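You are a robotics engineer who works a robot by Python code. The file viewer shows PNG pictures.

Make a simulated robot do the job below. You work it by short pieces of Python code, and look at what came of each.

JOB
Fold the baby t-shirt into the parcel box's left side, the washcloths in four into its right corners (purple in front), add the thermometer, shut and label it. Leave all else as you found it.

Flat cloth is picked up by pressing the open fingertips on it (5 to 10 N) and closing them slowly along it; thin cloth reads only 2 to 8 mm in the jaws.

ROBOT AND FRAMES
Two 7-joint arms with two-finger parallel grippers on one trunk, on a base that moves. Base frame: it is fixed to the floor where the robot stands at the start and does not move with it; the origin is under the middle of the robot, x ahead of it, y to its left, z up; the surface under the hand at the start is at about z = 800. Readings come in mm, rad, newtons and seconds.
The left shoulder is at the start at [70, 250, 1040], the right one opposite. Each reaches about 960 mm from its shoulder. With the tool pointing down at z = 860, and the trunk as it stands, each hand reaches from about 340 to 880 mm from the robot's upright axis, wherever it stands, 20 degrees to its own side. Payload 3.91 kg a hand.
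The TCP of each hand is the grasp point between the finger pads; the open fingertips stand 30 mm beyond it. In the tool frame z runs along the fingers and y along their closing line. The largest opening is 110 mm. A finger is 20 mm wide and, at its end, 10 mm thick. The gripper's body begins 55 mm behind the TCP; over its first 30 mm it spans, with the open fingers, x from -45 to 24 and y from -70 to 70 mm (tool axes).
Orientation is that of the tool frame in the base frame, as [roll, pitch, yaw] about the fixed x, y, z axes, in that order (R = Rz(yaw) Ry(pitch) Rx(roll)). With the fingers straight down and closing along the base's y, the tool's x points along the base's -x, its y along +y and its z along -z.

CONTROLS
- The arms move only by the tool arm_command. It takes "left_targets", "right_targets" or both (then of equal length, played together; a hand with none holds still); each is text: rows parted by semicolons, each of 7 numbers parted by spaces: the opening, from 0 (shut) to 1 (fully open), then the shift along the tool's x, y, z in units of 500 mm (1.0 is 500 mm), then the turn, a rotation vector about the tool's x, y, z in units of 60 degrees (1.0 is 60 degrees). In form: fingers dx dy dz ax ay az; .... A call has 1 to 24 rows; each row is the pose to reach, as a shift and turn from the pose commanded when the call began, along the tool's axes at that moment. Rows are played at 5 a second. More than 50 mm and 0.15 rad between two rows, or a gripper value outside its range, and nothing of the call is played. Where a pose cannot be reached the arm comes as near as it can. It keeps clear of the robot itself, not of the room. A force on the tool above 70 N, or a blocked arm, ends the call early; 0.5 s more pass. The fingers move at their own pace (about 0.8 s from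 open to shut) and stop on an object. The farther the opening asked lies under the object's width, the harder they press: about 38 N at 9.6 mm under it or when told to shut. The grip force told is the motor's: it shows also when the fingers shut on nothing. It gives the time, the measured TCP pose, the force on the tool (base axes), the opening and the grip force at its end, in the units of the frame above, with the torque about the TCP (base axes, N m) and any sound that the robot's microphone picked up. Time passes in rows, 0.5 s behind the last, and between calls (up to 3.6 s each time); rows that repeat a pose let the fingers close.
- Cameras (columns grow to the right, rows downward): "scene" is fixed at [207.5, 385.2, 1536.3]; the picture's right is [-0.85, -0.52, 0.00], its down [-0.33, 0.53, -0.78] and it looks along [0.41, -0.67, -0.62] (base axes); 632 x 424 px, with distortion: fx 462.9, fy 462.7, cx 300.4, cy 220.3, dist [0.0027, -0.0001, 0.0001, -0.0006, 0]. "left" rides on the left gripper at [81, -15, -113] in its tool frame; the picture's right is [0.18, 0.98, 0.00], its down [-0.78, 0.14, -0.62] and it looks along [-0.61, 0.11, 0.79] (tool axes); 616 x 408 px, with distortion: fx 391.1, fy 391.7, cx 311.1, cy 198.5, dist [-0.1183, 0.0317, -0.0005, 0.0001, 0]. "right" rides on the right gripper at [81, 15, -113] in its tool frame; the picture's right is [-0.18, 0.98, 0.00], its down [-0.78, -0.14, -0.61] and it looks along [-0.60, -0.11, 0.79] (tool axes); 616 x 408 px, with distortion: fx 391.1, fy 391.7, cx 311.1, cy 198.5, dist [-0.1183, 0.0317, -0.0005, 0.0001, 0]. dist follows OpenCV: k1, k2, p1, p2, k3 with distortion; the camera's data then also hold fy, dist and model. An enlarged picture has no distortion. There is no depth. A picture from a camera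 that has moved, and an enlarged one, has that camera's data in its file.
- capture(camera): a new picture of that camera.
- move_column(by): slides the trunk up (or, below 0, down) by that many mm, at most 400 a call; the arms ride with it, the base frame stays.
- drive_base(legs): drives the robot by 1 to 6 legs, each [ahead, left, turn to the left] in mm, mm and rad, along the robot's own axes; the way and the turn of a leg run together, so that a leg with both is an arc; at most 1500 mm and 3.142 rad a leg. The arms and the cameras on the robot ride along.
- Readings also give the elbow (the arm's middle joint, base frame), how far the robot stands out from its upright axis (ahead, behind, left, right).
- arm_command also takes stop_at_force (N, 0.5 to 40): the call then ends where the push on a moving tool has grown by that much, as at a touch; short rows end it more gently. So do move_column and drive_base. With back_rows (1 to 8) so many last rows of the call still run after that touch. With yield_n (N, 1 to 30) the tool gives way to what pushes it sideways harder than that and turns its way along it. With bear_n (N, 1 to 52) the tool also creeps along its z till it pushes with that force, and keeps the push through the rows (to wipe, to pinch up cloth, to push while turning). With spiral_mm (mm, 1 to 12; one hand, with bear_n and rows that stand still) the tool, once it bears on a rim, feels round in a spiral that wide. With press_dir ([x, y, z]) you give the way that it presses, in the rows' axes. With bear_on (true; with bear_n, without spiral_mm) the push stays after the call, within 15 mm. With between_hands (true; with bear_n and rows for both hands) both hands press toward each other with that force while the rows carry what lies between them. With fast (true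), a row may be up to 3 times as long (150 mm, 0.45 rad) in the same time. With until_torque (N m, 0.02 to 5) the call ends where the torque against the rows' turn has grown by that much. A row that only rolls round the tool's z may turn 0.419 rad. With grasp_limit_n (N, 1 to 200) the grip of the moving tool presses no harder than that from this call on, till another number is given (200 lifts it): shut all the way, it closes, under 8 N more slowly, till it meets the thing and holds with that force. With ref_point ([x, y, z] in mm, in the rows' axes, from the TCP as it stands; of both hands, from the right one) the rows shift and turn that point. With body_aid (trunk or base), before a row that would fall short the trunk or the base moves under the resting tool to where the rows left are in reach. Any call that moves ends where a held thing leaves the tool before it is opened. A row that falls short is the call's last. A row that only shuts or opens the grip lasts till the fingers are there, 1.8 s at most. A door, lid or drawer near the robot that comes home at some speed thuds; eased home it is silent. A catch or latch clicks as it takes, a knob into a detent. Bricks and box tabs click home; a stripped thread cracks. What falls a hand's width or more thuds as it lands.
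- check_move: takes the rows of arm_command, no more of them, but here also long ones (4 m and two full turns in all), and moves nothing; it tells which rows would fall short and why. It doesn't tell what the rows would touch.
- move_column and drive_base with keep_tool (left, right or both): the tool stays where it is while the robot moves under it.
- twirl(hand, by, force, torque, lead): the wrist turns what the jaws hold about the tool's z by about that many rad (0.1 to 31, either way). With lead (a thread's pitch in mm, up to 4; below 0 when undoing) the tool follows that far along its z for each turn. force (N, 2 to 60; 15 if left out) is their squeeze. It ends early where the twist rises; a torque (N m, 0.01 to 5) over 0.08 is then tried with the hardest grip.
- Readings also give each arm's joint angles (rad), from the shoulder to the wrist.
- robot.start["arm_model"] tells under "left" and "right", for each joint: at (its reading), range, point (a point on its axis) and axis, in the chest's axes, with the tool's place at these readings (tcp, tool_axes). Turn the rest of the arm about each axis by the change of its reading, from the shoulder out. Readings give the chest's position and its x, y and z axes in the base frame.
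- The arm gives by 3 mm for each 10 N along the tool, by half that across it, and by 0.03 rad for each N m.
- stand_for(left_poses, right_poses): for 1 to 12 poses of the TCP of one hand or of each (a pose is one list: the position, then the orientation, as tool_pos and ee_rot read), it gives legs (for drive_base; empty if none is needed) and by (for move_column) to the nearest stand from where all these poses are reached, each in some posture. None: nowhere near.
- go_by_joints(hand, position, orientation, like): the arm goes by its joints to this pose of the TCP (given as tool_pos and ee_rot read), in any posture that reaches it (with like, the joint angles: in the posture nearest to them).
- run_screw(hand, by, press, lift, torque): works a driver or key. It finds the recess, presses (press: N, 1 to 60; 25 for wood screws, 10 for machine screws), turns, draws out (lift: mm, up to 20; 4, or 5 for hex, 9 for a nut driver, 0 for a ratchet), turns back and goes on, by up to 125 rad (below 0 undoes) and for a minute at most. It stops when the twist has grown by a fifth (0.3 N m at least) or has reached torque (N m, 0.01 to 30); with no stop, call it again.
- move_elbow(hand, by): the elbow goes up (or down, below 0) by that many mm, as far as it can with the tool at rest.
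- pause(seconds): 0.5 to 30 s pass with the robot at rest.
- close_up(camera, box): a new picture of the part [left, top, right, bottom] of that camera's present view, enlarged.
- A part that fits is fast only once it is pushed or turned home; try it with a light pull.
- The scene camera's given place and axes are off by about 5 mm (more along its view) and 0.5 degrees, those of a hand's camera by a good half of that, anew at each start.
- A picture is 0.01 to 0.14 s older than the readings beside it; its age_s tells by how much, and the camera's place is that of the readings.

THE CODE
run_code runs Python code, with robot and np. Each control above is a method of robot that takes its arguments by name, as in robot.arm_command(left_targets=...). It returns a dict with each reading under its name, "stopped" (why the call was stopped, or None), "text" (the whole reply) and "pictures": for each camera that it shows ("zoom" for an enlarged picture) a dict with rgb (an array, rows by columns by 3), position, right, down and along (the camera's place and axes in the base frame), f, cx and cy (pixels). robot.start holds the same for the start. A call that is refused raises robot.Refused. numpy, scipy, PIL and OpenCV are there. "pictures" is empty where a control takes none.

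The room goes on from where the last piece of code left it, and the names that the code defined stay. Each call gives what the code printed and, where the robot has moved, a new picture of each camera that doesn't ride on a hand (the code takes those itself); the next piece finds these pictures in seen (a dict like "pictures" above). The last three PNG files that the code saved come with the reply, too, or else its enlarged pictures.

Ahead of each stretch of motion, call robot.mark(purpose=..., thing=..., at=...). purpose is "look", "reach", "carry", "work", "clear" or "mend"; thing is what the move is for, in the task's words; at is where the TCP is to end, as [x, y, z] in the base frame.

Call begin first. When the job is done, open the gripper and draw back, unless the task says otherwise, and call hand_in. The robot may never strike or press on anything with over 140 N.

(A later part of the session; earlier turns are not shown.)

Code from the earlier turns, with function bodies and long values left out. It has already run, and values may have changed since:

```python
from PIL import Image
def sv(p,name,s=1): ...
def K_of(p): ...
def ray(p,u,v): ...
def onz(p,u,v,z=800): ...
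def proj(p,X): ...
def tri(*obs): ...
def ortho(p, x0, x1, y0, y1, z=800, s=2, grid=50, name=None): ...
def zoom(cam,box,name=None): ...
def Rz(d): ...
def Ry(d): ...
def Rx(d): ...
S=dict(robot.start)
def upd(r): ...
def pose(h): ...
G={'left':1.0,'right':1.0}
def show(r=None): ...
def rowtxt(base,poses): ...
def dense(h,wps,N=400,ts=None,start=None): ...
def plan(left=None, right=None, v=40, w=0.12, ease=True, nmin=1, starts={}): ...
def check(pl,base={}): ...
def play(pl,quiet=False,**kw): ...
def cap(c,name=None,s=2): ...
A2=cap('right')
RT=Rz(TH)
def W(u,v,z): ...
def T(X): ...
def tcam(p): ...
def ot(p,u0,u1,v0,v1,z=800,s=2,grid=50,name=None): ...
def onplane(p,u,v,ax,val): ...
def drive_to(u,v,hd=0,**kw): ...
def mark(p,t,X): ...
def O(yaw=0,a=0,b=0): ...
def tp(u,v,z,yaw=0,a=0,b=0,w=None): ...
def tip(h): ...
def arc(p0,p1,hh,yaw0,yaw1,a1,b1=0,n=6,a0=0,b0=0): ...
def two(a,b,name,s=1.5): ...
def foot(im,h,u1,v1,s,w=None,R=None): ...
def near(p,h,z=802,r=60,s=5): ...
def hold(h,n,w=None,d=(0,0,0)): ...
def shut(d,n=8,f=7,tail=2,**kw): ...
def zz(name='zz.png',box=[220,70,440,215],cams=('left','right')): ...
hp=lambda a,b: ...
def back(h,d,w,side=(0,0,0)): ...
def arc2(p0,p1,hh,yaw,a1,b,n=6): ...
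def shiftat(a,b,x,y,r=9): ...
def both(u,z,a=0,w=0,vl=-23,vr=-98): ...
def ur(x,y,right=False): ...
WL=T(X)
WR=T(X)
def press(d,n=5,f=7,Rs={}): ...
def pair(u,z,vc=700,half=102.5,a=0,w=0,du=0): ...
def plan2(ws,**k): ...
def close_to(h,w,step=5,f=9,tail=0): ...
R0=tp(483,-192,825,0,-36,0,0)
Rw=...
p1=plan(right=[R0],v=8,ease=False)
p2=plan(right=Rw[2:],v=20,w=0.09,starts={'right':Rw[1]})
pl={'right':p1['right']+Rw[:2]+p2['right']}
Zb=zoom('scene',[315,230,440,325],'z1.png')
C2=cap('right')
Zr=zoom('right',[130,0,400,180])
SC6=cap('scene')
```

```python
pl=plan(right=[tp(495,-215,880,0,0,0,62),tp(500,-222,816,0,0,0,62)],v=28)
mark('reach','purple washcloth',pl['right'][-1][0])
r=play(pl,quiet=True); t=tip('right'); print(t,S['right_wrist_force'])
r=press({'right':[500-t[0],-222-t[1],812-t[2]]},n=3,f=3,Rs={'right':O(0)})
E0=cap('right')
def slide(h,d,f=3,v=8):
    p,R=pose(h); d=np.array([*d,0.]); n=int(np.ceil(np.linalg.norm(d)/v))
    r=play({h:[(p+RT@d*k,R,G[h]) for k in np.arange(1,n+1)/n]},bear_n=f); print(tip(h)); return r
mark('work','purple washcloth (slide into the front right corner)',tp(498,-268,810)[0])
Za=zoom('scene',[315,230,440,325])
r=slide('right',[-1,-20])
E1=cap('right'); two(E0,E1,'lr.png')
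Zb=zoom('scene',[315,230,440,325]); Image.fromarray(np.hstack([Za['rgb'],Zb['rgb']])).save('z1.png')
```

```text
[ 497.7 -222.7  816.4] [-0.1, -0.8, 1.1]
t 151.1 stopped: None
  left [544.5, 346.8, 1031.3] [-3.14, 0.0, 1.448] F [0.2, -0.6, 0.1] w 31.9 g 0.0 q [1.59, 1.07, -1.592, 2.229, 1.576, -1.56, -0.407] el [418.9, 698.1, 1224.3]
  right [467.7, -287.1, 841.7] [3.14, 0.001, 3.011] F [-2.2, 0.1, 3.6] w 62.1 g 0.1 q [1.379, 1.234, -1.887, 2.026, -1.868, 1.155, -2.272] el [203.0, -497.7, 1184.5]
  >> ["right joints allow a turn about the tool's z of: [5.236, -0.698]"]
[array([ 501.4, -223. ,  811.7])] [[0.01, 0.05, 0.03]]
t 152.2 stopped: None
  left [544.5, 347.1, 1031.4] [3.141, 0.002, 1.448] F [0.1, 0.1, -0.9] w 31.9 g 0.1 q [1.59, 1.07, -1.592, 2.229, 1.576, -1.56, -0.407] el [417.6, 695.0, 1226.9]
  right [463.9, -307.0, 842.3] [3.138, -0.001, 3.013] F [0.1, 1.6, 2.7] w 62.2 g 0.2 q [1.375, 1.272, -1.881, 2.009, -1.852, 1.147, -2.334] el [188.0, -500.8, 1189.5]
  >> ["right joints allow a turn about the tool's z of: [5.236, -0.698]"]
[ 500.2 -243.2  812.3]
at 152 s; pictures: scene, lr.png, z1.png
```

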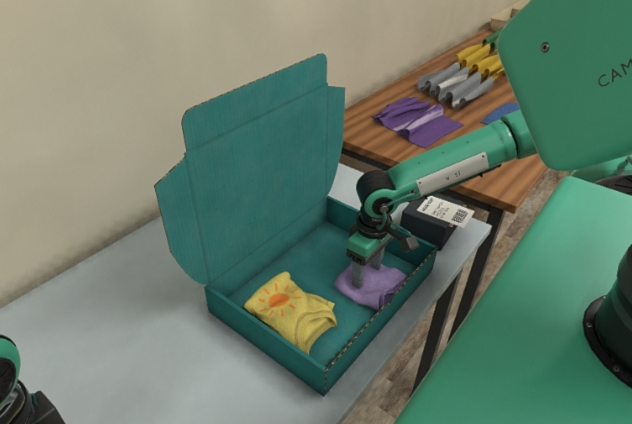

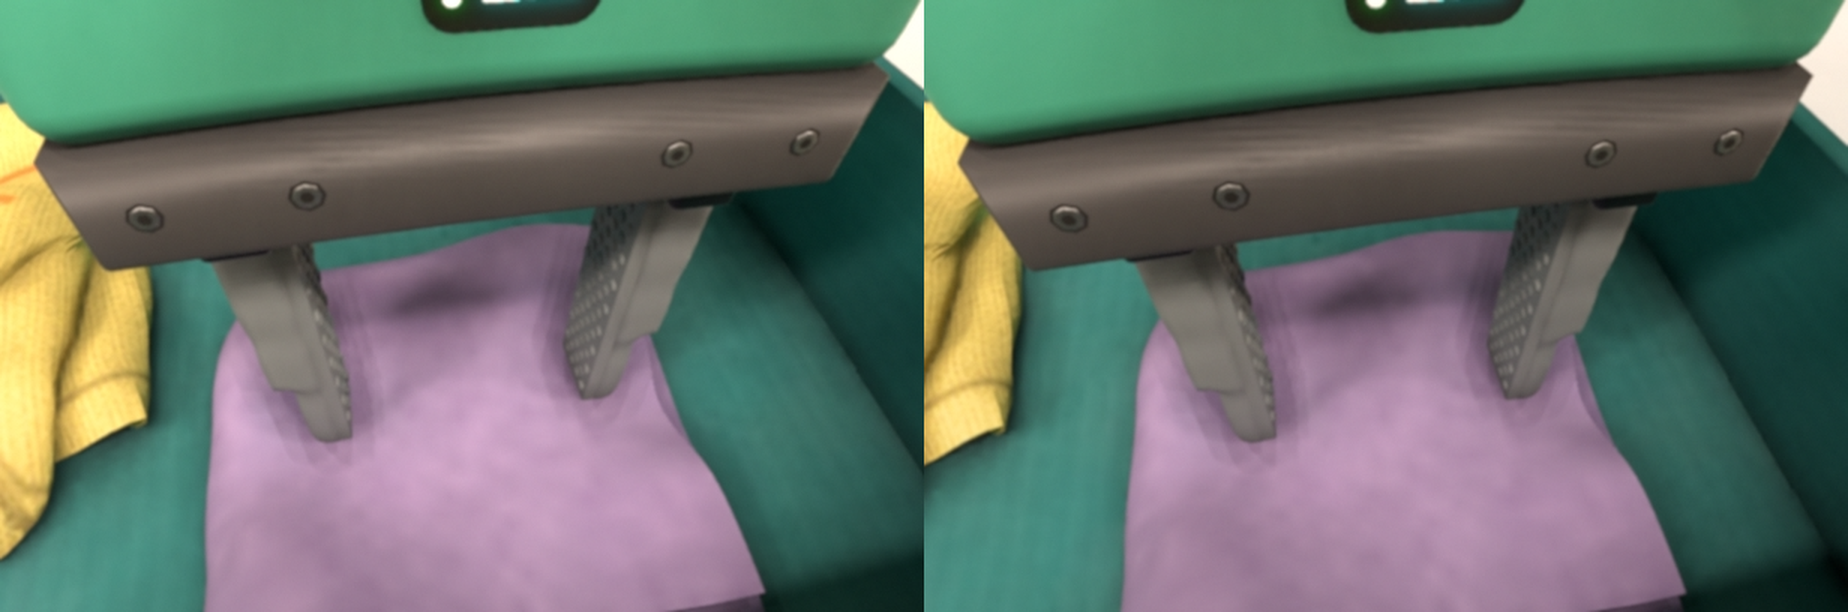

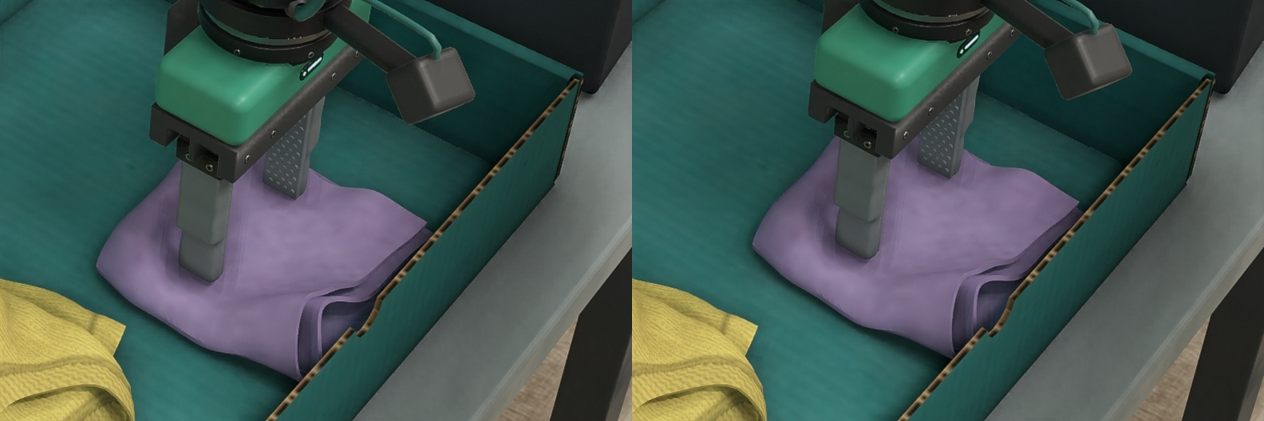

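```python
for px in ((1640,236),(1835,530)): print('wall foot',onplane(E1,*ur(*px,True),2,803))
for px in ((1683,593),(1578,345)): print('cloth edge',onplane(E1,*ur(*px,True),2,810))
ot(E1,400,620,-380,-150,804,3,20,'o.png')
ot(A2,400,720,-400,80,803,2,20,'o2.png')
```

```text
wall foot [ 553.8 -350.6  803. ]
wall foot [ 440.6 -356.5  803. ]
cloth edge [ 434.7 -303.7  810. ]
cloth edge [ 507.2 -304.6  810. ]
at 152 s; pictures: o.png, o2.png
```

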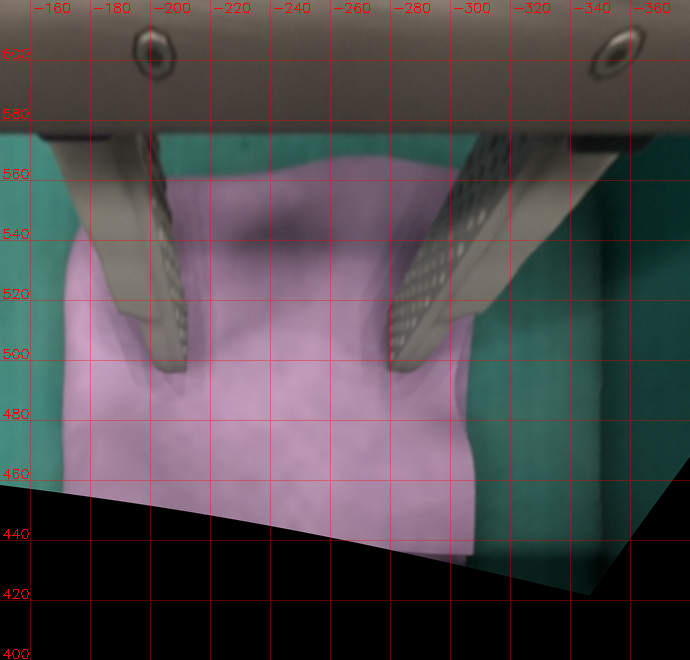

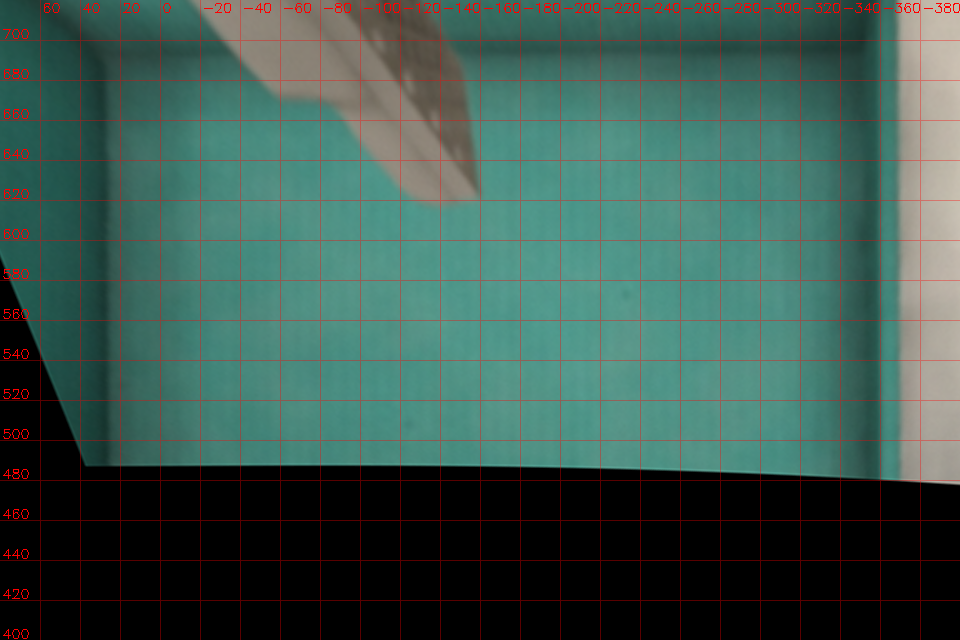

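```python
r=slide('right',[0,-31])
t=tip('right')
Rw=[tp(t[0],t[1],850,0,0,0,62),tp(440,-270,950,0,0,0,50)]
pl=plan(right=Rw,v=36)
mark('clear','purple washcloth',Rw[-1][0])
r=play(pl); print(tip('right'))
Zb=zoom('scene',[315,215,450,325],'z1.png')
C2=cap('right'); Image.fromarray(C2['rgb'][::-1,::-1]).resize((924,612)).save('r.png')
ot(C2,380,620,-380,-140,812,3,20,'o.png'); F1=C2
```

```text
t 153.5 stopped: None
  left [544.5, 347.0, 1031.4] [-3.14, 0.002, 1.448] F [-0.3, -0.1, 1.0] w 31.9 g 0.0 q [1.59, 1.07, -1.592, 2.229, 1.576, -1.56, -0.407] el [417.6, 695.0, 1226.9]
  right [459.9, -336.1, 841.6] [3.136, 0.001, 3.011] F [0.1, 1.9, 3.0] w 62.2 g 0.2 q [1.372, 1.321, -1.873, 1.974, -1.826, 1.134, -2.423] el [167.1, -507.0, 1194.5]
  >> ["right joints allow a turn about the tool's z of: [5.411, -0.524]"]
[ 500.2 -272.5  811.6]
t 156.3 stopped: None
  left [544.4, 346.1, 1030.4] [-3.14, 0.0, 1.448] F [0.2, 0.2, -0.1] w 31.9 g 0.1 q [1.59, 1.07, -1.592, 2.229, 1.576, -1.56, -0.407] el [419.4, 696.0, 1223.2]
  right [399.7, -325.7, 979.3] [-3.139, 0.001, 3.012] F [0.0, 0.1, 0.1] w 50.6 g 0.0 q [1.529, 1.552, -1.691, 2.265, -1.681, 1.445, -2.417] el [80.0, -511.0, 1219.0]
  >> ["right joints allow a turn about the tool's z of: [5.411, -0.524]"]
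[ 439.1 -270.4  949.3]
at 156 s; pictures: scene, z1.png, r.png, o.png
```

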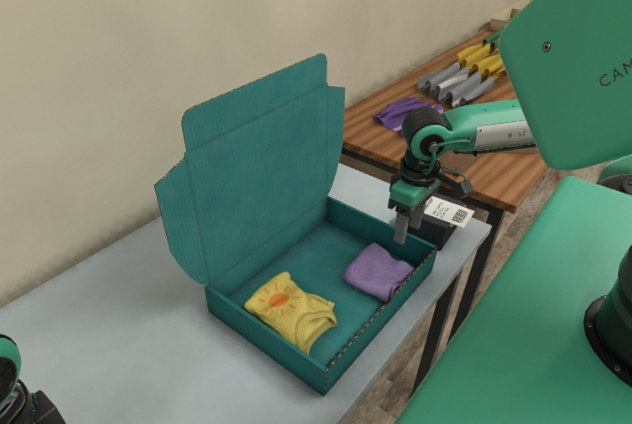

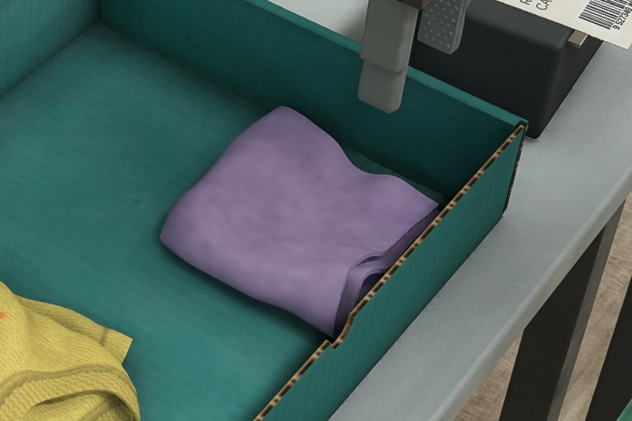

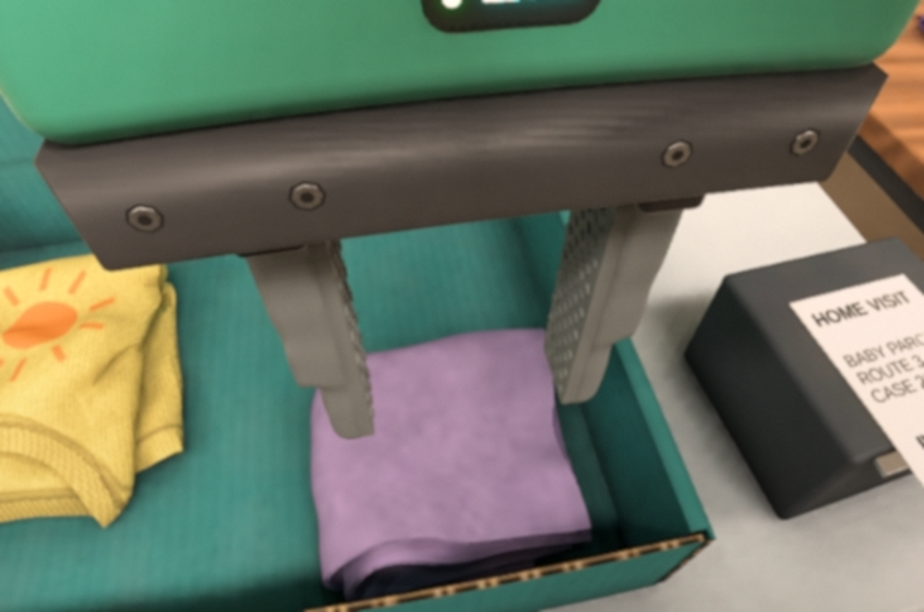

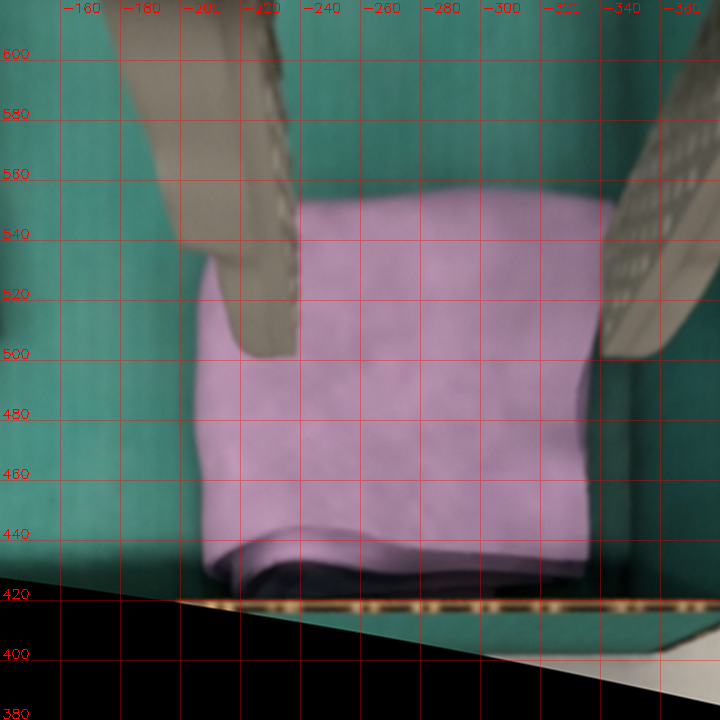

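```python
Zr=zoom('right',[205,0,425,146])
im=(255*(Zr['rgb'][::-1,::-1]/255.)**0.45).astype(np.uint8); Image.fromarray(im).resize((1232,822),Image.LANCZOS).save('zz.png')
```

```text
at 156 s; pictures: zz.png
```

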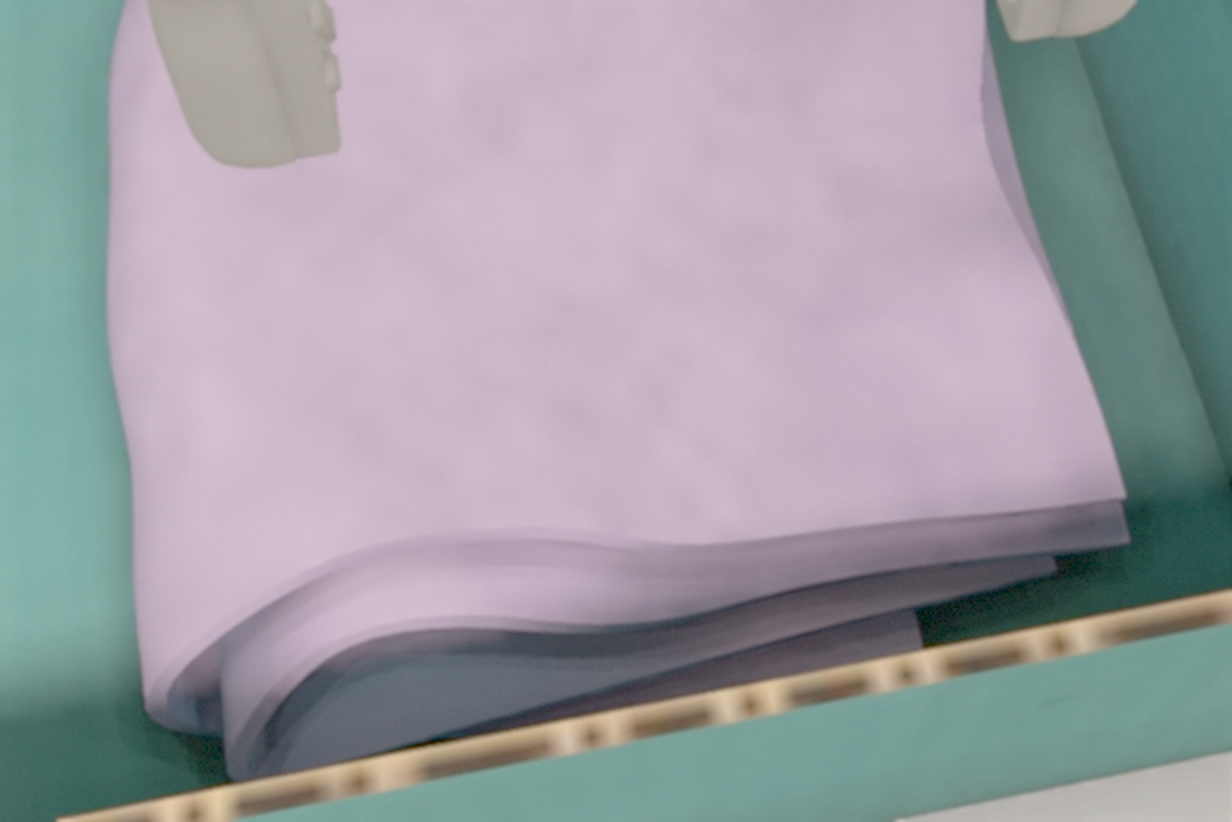

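```python
mark('reach','cream washcloth',tp(725,860,830)[0])
r=drive_to(70,640)
print(tip('left'),tip('right'))
e=(WL-WR)[:2]; e/=np.linalg.norm(e); nn=np.array([e[1],-e[0]]); yw=-90+np.degrees(np.arctan2(nn[1],nn[0])); print(e.round(3).tolist(),yw)
Lp=WL[:2]-e*13+nn*24; Rp=WR[:2]+e*15+nn*24
Lw=[tp(640,890,985,-85,0,0,32),tp(715,880,915,yw,0,0,32)]
Rw=[tp(620,520,975,-45,0,0,36),tp(760,665,900,yw,0,0,32)]
pl=plan(left=Lw,right=Rw,v=42); check(pl)
r=play(pl); print(tip('left'),tip('right'))
C1=cap('left');C2=cap('right'); two(C1,C2,'lr.png'); G1,G2=C1,C2
Zl=zoom('left',[200,0,500,200]); Image.fromarray(Zl['rgb'][::-1,::-1]).save('zz.png')
Image.fromarray(np.hstack([ot(C1,660,900,600,940,808,2.5,20),ot(C2,660,900,600,940,808,2.5,20)])).save('o.png')
```

```text
t 159.3 stopped: None
  left [633.0, 811.9, 1031.6] [-3.14, 0.0, 1.447] F [-0.2, 0.1, -0.2] w 31.9 g 0.1 q [1.59, 1.07, -1.592, 2.229, 1.576, -1.56, -0.407] el [507.6, 1164.5, 1225.6]
  right [485.7, 141.5, 978.7] [-3.141, 0.001, 3.011] F [1.2, -0.4, 0.3] w 50.6 g 0.0 q [1.529, 1.552, -1.691, 2.265, -1.681, 1.447, -2.419] el [165.8, -45.9, 1216.5]
base (table axes) [ 74.9 627.    0. ] 0.28343600183854445
[ 520.6  888.1 1001.6] [462.9 204.2 948.7]
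[-0.195, 0.981] -78.75715236382116
15 rows; check: every row is in reach
t 163.7 stopped: None
  left [823.4, 780.1, 942.9] [-3.139, -0.002, 1.635] F [-0.5, 0.1, -0.6] w 31.9 g 0.1 q [1.459, 0.747, -1.621, 1.566, 1.485, -1.443, -0.552] el [591.1, 1065.5, 1184.8]
  right [842.1, 560.8, 929.8] [-3.139, 0.004, 1.635] F [-0.8, 0.3, 0.7] w 32.4 g 0.0 q [1.445, 0.073, -1.628, 1.054, -1.651, 1.45, -0.775] el [584.2, 297.2, 1168.7]
  >> ["left joints allow a turn about the tool's z of: [2.443, -3.491]", "right joints allow a turn about the tool's z of: [3.84, -2.094]"]
[713.5 881.7 912.9] [760.9 666.6 899.8]
at 164 s; pictures: scene, lr.png, zz.png, o.png
```

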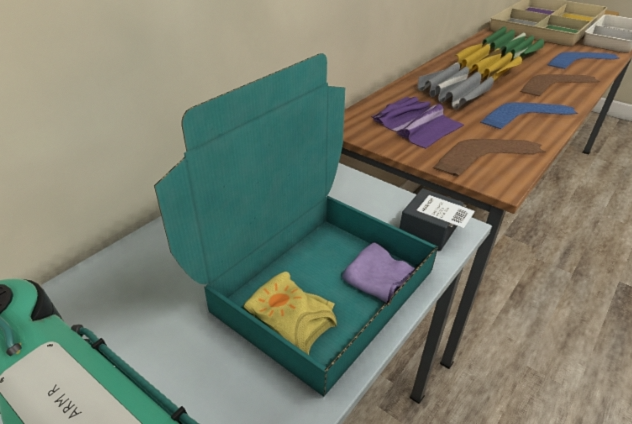

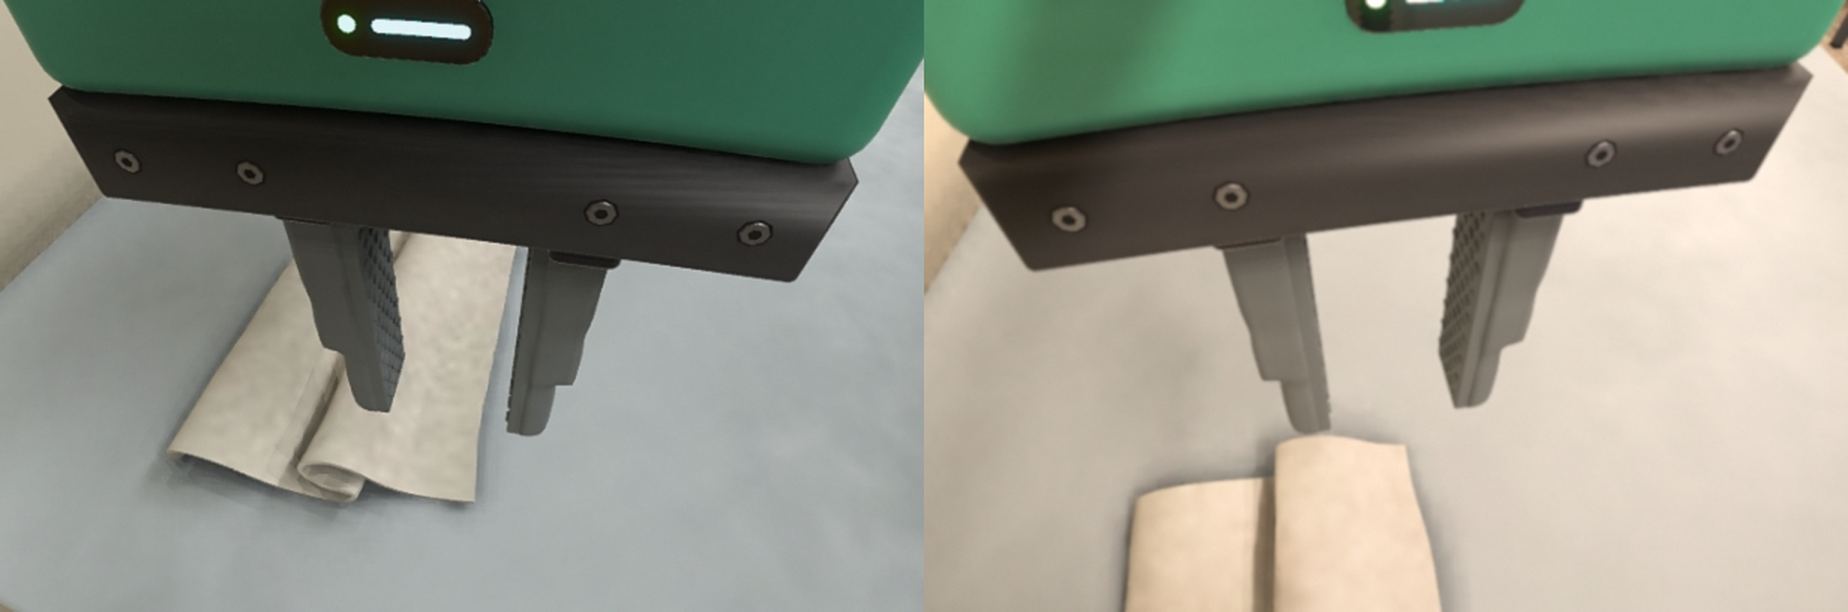

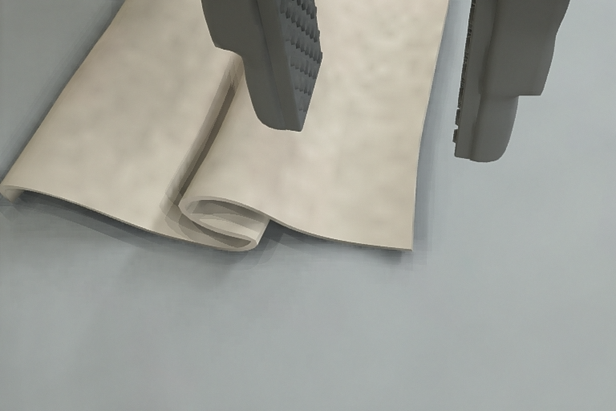

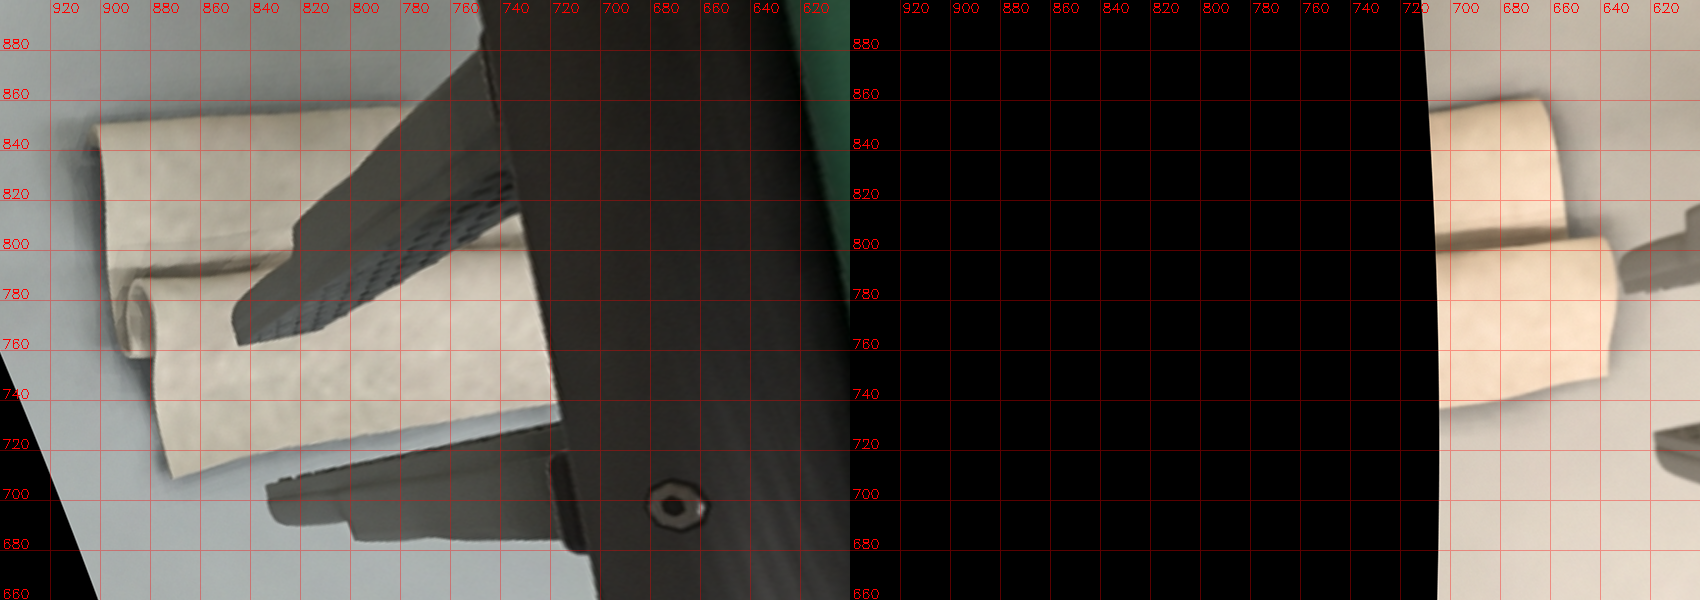

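```python
Lp=np.array([714,858.])+nn*26; Rp=np.array([745.5,652.])+nn*26
pl=plan(left=[tp(*Lp,822,yw,14,0,30)],right=[tp(*Rp,822,yw,14,0,30)],v=28); check(pl)
mark('reach','cream washcloth (near corners)',pl['left'][-1][0])
r=play(pl); print(tip('left'),tip('right'))
C1=cap('left');C2=cap('right'); two(C1,C2,'lr.png')
Image.fromarray(np.hstack([near(C1,'left',804),near(C2,'right',804)])).save('n.png')
```

```text
5 rows; check: every row is in reach
t 165.2 stopped: None
  left [840.1, 757.8, 851.4] [2.889, 0.008, 1.635] F [-0.1, 0.4, -0.2] w 29.9 g 0.1 q [1.339, 0.702, -1.705, 1.581, 1.141, -1.182, -0.38] el [593.6, 1054.6, 1146.7]
  right [840.7, 548.1, 851.1] [2.896, 0.002, 1.634] F [0.2, -0.5, 0.1] w 31.2 g 0.1 q [1.356, 0.157, -1.73, 1.213, -1.922, 1.171, -0.604] el [570.3, 259.9, 1133.5]
  >> ["left joints allow a turn about the tool's z of: [2.618, -4.538]", "right joints allow a turn about the tool's z of: [4.014, -2.443]"]
[740.5 863.  822.4] [768.4 655.3 822. ]
at 165 s; pictures: scene, lr.png, n.png
```

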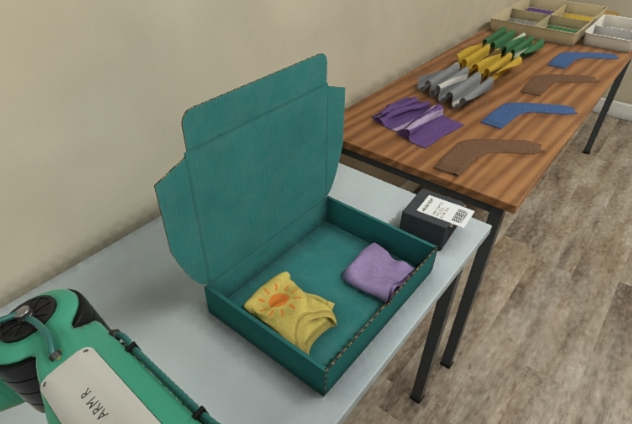

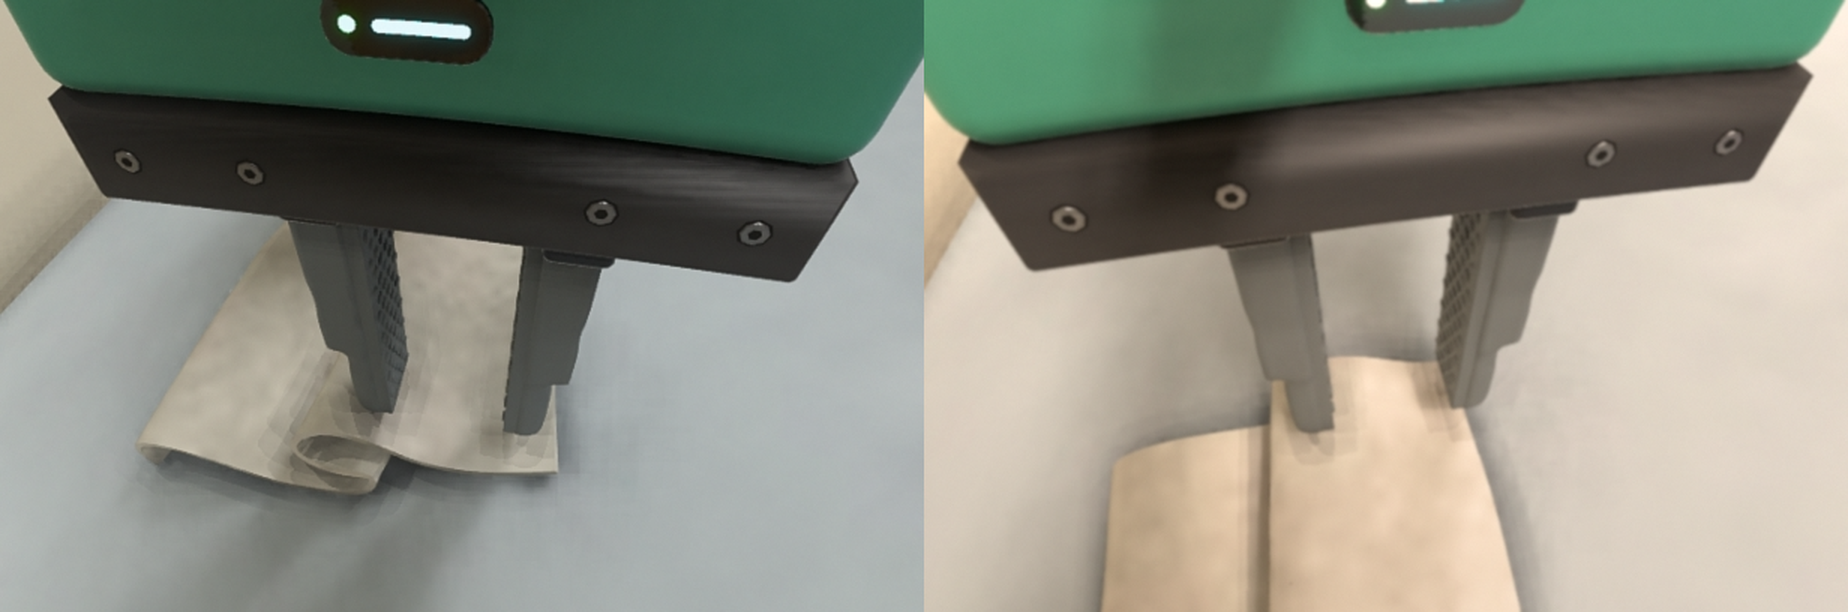

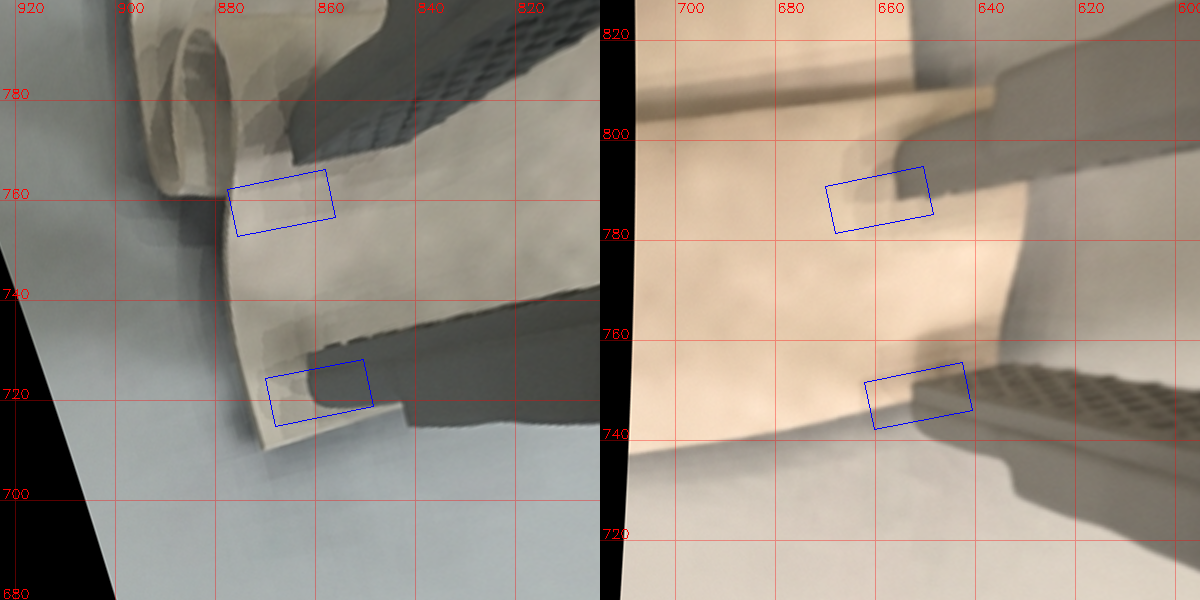

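```python
r=press({'left':[-1.5,-3,-13],'right':[6,1,-13]},n=3,f=6,Rs={'left':O(yw,14),'right':O(yw,14)})
tl,tr=tip('left'),tip('right')
pl={}
for h,t in(('left',tl),('right',tr)):
    rows=[]
    for d,a in((6,14),(15,14),(24,14),(33,14),(42,13),(50,10),(56,6),(60,3),(62,0),(62,0),(62,0),(62,0)):
        q=t[:2]-nn*d; z=t[2]-21*(np.sin(np.radians(14))-np.sin(np.radians(a)))
        rows.append(tp(*q,z,yw,a,0,30))
    pl[h]=rows
mark('work','cream washcloth (draw the pleat out)',pl['left'][-1][0])
r=play(pl,bear_n=8); print(tip('left'),tip('right'),S['left_torque'],S['right_torque'])
C1=cap('left');C2=cap('right'); two(C1,C2,'lr.png'); zz(box=[190,60,470,230])
```

```text
t 166.3 stopped: None
  left [838.6, 755.4, 836.8] [2.901, -0.005, 1.633] F [0.3, 1.4, 7.5] w 29.4 g 0.1 q [1.316, 0.679, -1.71, 1.548, 1.133, -1.175, -0.384] el [594.7, 1042.7, 1135.9]
  right [849.0, 549.7, 836.1] [2.892, -0.003, 1.636] F [-0.6, 0.5, 8.3] w 29.9 g 0.0 q [1.333, 0.134, -1.731, 1.154, -1.923, 1.143, -0.635] el [570.1, 272.9, 1124.9]
  >> ["left joints allow a turn about the tool's z of: [2.618, -4.538]", "right joints allow a turn about the tool's z of: [4.014, -2.269]"]
[array([738.9, 860.7, 807.7]), array([776.5, 658.2, 807. ])] [[-0.01, 0.11, -0.02], [-0.07, 0.16, 0.0]]
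t 168.9 stopped: None
  left [784.1, 750.7, 832.9] [3.138, -0.002, 1.641] F [2.8, -0.4, 7.8] w 29.8 g 0.0 q [1.292, 0.695, -1.676, 1.58, 1.34, -1.29, -0.442] el [591.8, 1051.6, 1131.6]
  right [796.2, 545.9, 832.1] [3.14, -0.002, 1.633] F [1.3, 0.8, 7.1] w 29.9 g 0.0 q [1.321, 0.15, -1.709, 1.187, -1.742, 1.316, -0.688] el [564.9, 267.1, 1118.6]
  >> ["left joints allow a turn about the tool's z of: [2.443, -3.491]", "right joints allow a turn about the tool's z of: [4.189, -2.269]"]
[678.6 847.4 802.9] [717.5 646.  802.1] [-0.02, -0.09, 0.01] [-0.02, -0.06, 0.01]
at 169 s; pictures: scene, lr.png, zz.png
```

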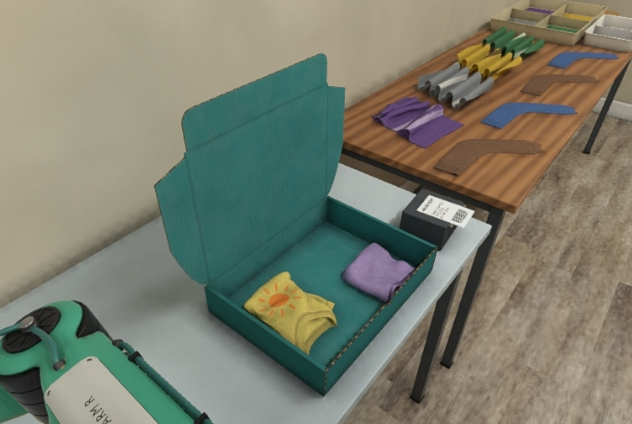

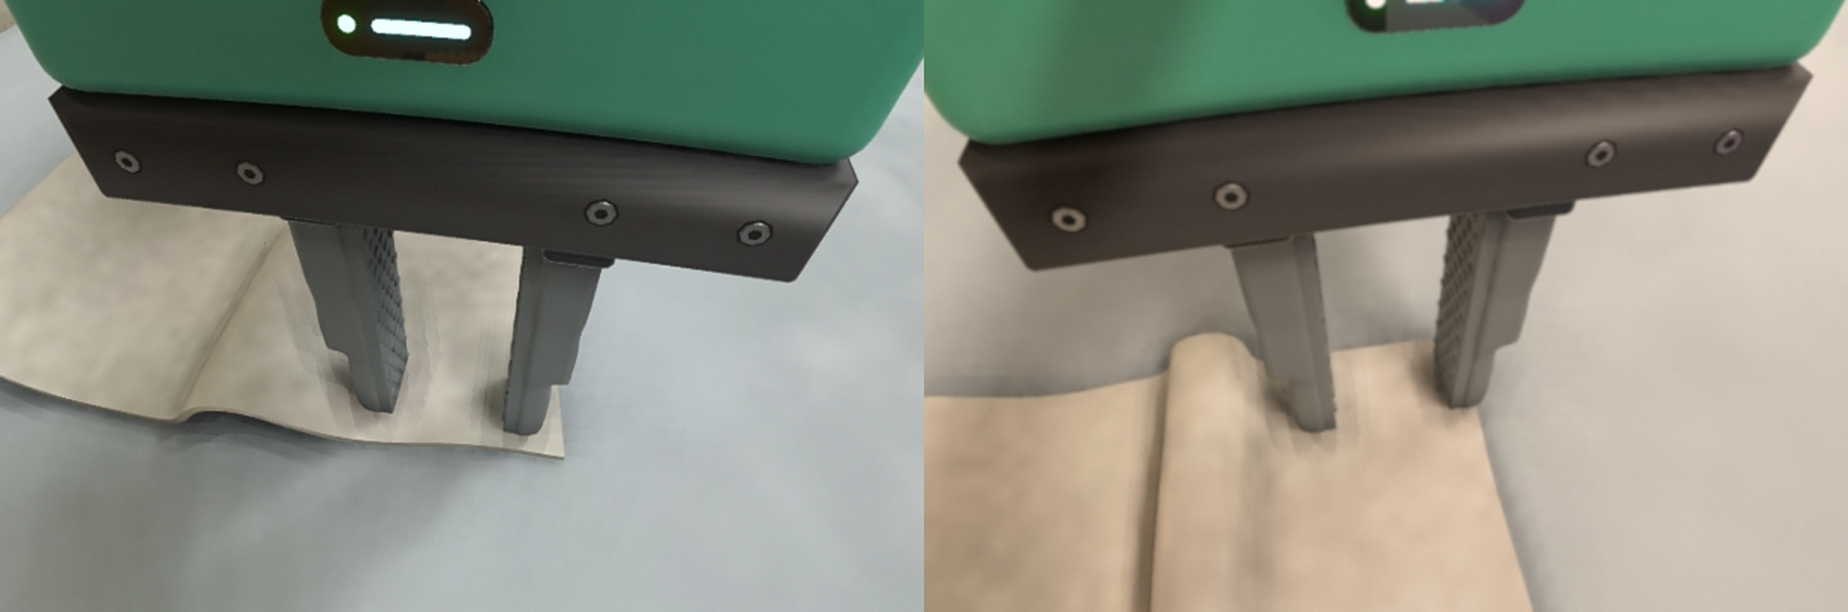

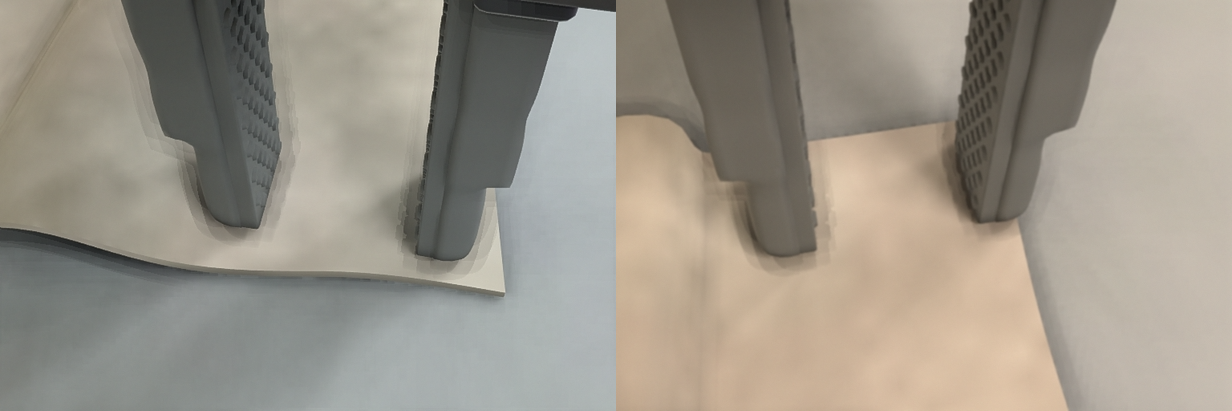

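```python
r=shut({'left':nn*2,'right':nn*2},n=8,f=9,tail=2)
zz()
```

```text
t 172.5 stopped: None
  left [786.2, 750.9, 831.3] [-3.14, 0.0, 1.637] F [-1.3, 0.0, 10.7] w 2.2 g 37.4 q [1.288, 0.691, -1.67, 1.573, 1.342, -1.292, -0.45] el [592.7, 1048.1, 1130.5]
  right [797.2, 545.8, 831.5] [3.14, -0.002, 1.633] F [0.3, 0.3, 7.9] w 0.0 g 29.1 q [1.321, 0.145, -1.709, 1.178, -1.74, 1.316, -0.691] el [569.2, 269.2, 1118.6]
  >> ["left joints allow a turn about the tool's z of: [2.443, -3.491]", "right joints allow a turn about the tool's z of: [4.189, -2.269]"]
[array([680.5, 847.8, 801.3]), array([718.5, 646. , 801.5])]
at 173 s; pictures: scene, zz.png
```

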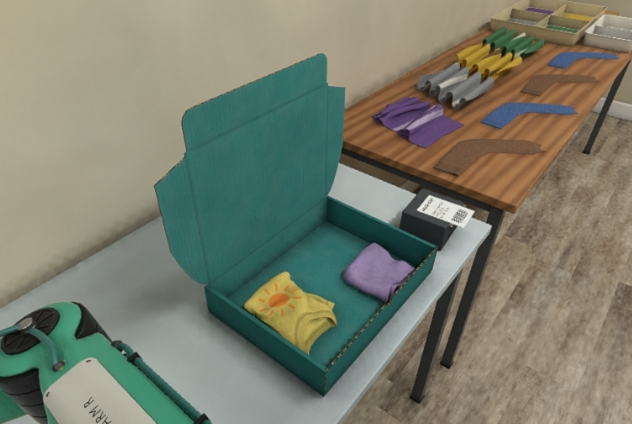

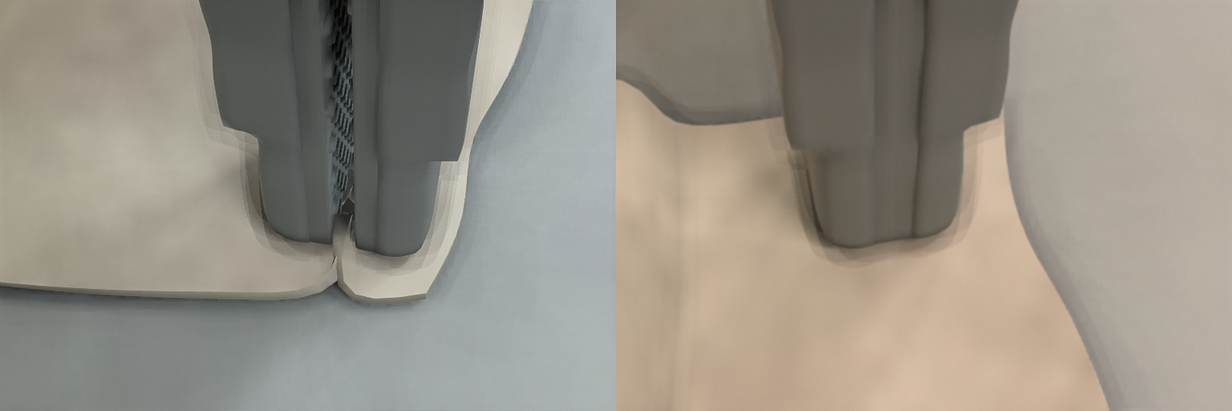

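```python
t=tip('right')
mark('mend','cream washcloth (right corner)',tp(728,641,802)[0])
pl=plan(right=[tp(t[0]+1,t[1],814,yw,0,0,4),tp(725,643,820,yw,0,0,28),tp(728,642,816,yw,0,0,38)],v=9,w=0.05,ease=False)
r=play(pl,quiet=True); print(tip('right'),S['right_ee_rot'])
Zr=zoom('right',[170,40,470,240]); Image.fromarray(near(Zr,'right',802,50,6)).save('n.png'); zz(box=[190,60,470,230])
```

```text
[727.9 642.5 812.2] [-3.135, 0.002, 1.632]
at 174 s; pictures: scene, n.png, zz.png
```

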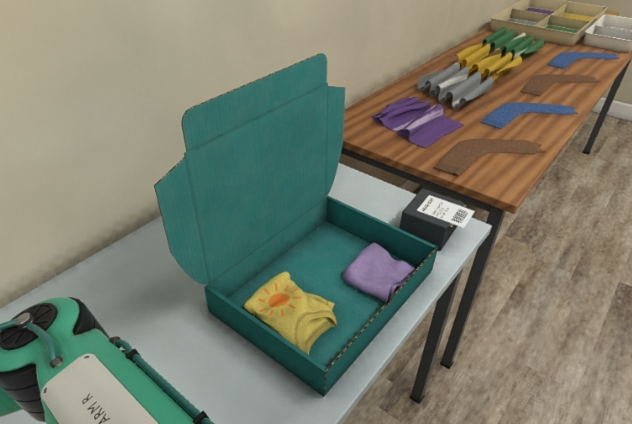

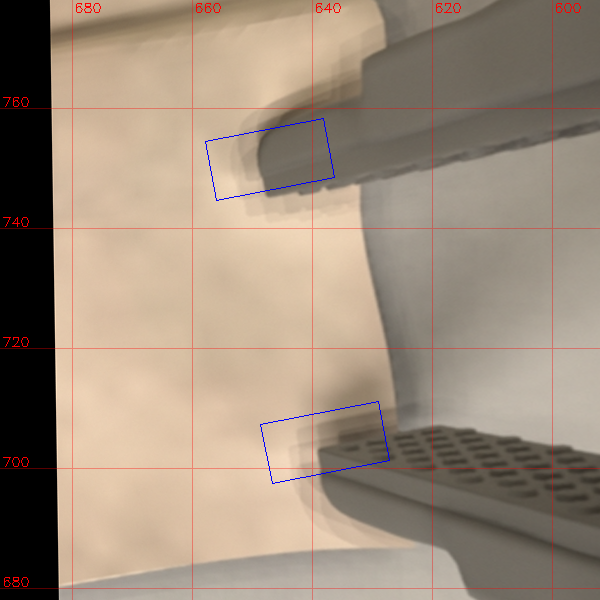

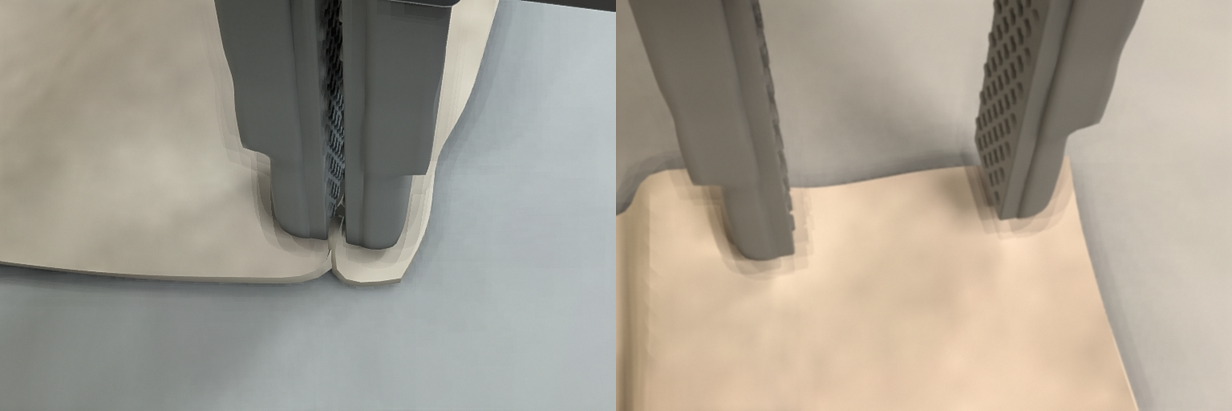

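```python
r=press({'right':[-12,-5,-8]},n=4,f=10,Rs={'right':O(yw)})
r=shut({'right':nn*0},n=10,f=10,tail=2)
zz()
```

```text
t 175.4 stopped: None
  left [786.2, 750.9, 831.4] [-3.14, 0.0, 1.637] F [-0.6, 0.4, 11.0] w 2.2 g 38.1 q [1.288, 0.691, -1.67, 1.573, 1.342, -1.292, -0.45] el [592.7, 1048.1, 1130.5]
  right [795.6, 538.5, 832.1] [3.136, -0.005, 1.644] F [2.6, 0.8, 8.8] w 37.9 g 0.0 q [1.321, 0.171, -1.709, 1.208, -1.745, 1.307, -0.695] el [566.7, 256.4, 1119.2]
  >> ["right joints allow a turn about the tool's z of: [4.189, -2.269]"]
[array([718. , 638.7, 802.1])] [[0.04, 0.0, -0.01]]
t 179.8 stopped: None
  left [786.2, 750.9, 831.4] [3.141, 0.0, 1.637] F [1.0, -0.4, 10.2] w 2.2 g 38.0 q [1.288, 0.691, -1.67, 1.573, 1.342, -1.292, -0.45] el [592.7, 1048.1, 1130.5]
  right [793.1, 537.1, 831.8] [3.134, -0.003, 1.64] F [0.2, 1.7, 9.3] w 2.1 g 38.4 q [1.321, 0.171, -1.71, 1.211, -1.749, 1.307, -0.689] el [563.0, 259.7, 1120.6]
  >> ["right joints allow a turn about the tool's z of: [4.189, -2.269]"]
[array([715.7, 636.9, 801.8])]
at 180 s; pictures: scene, zz.png
```

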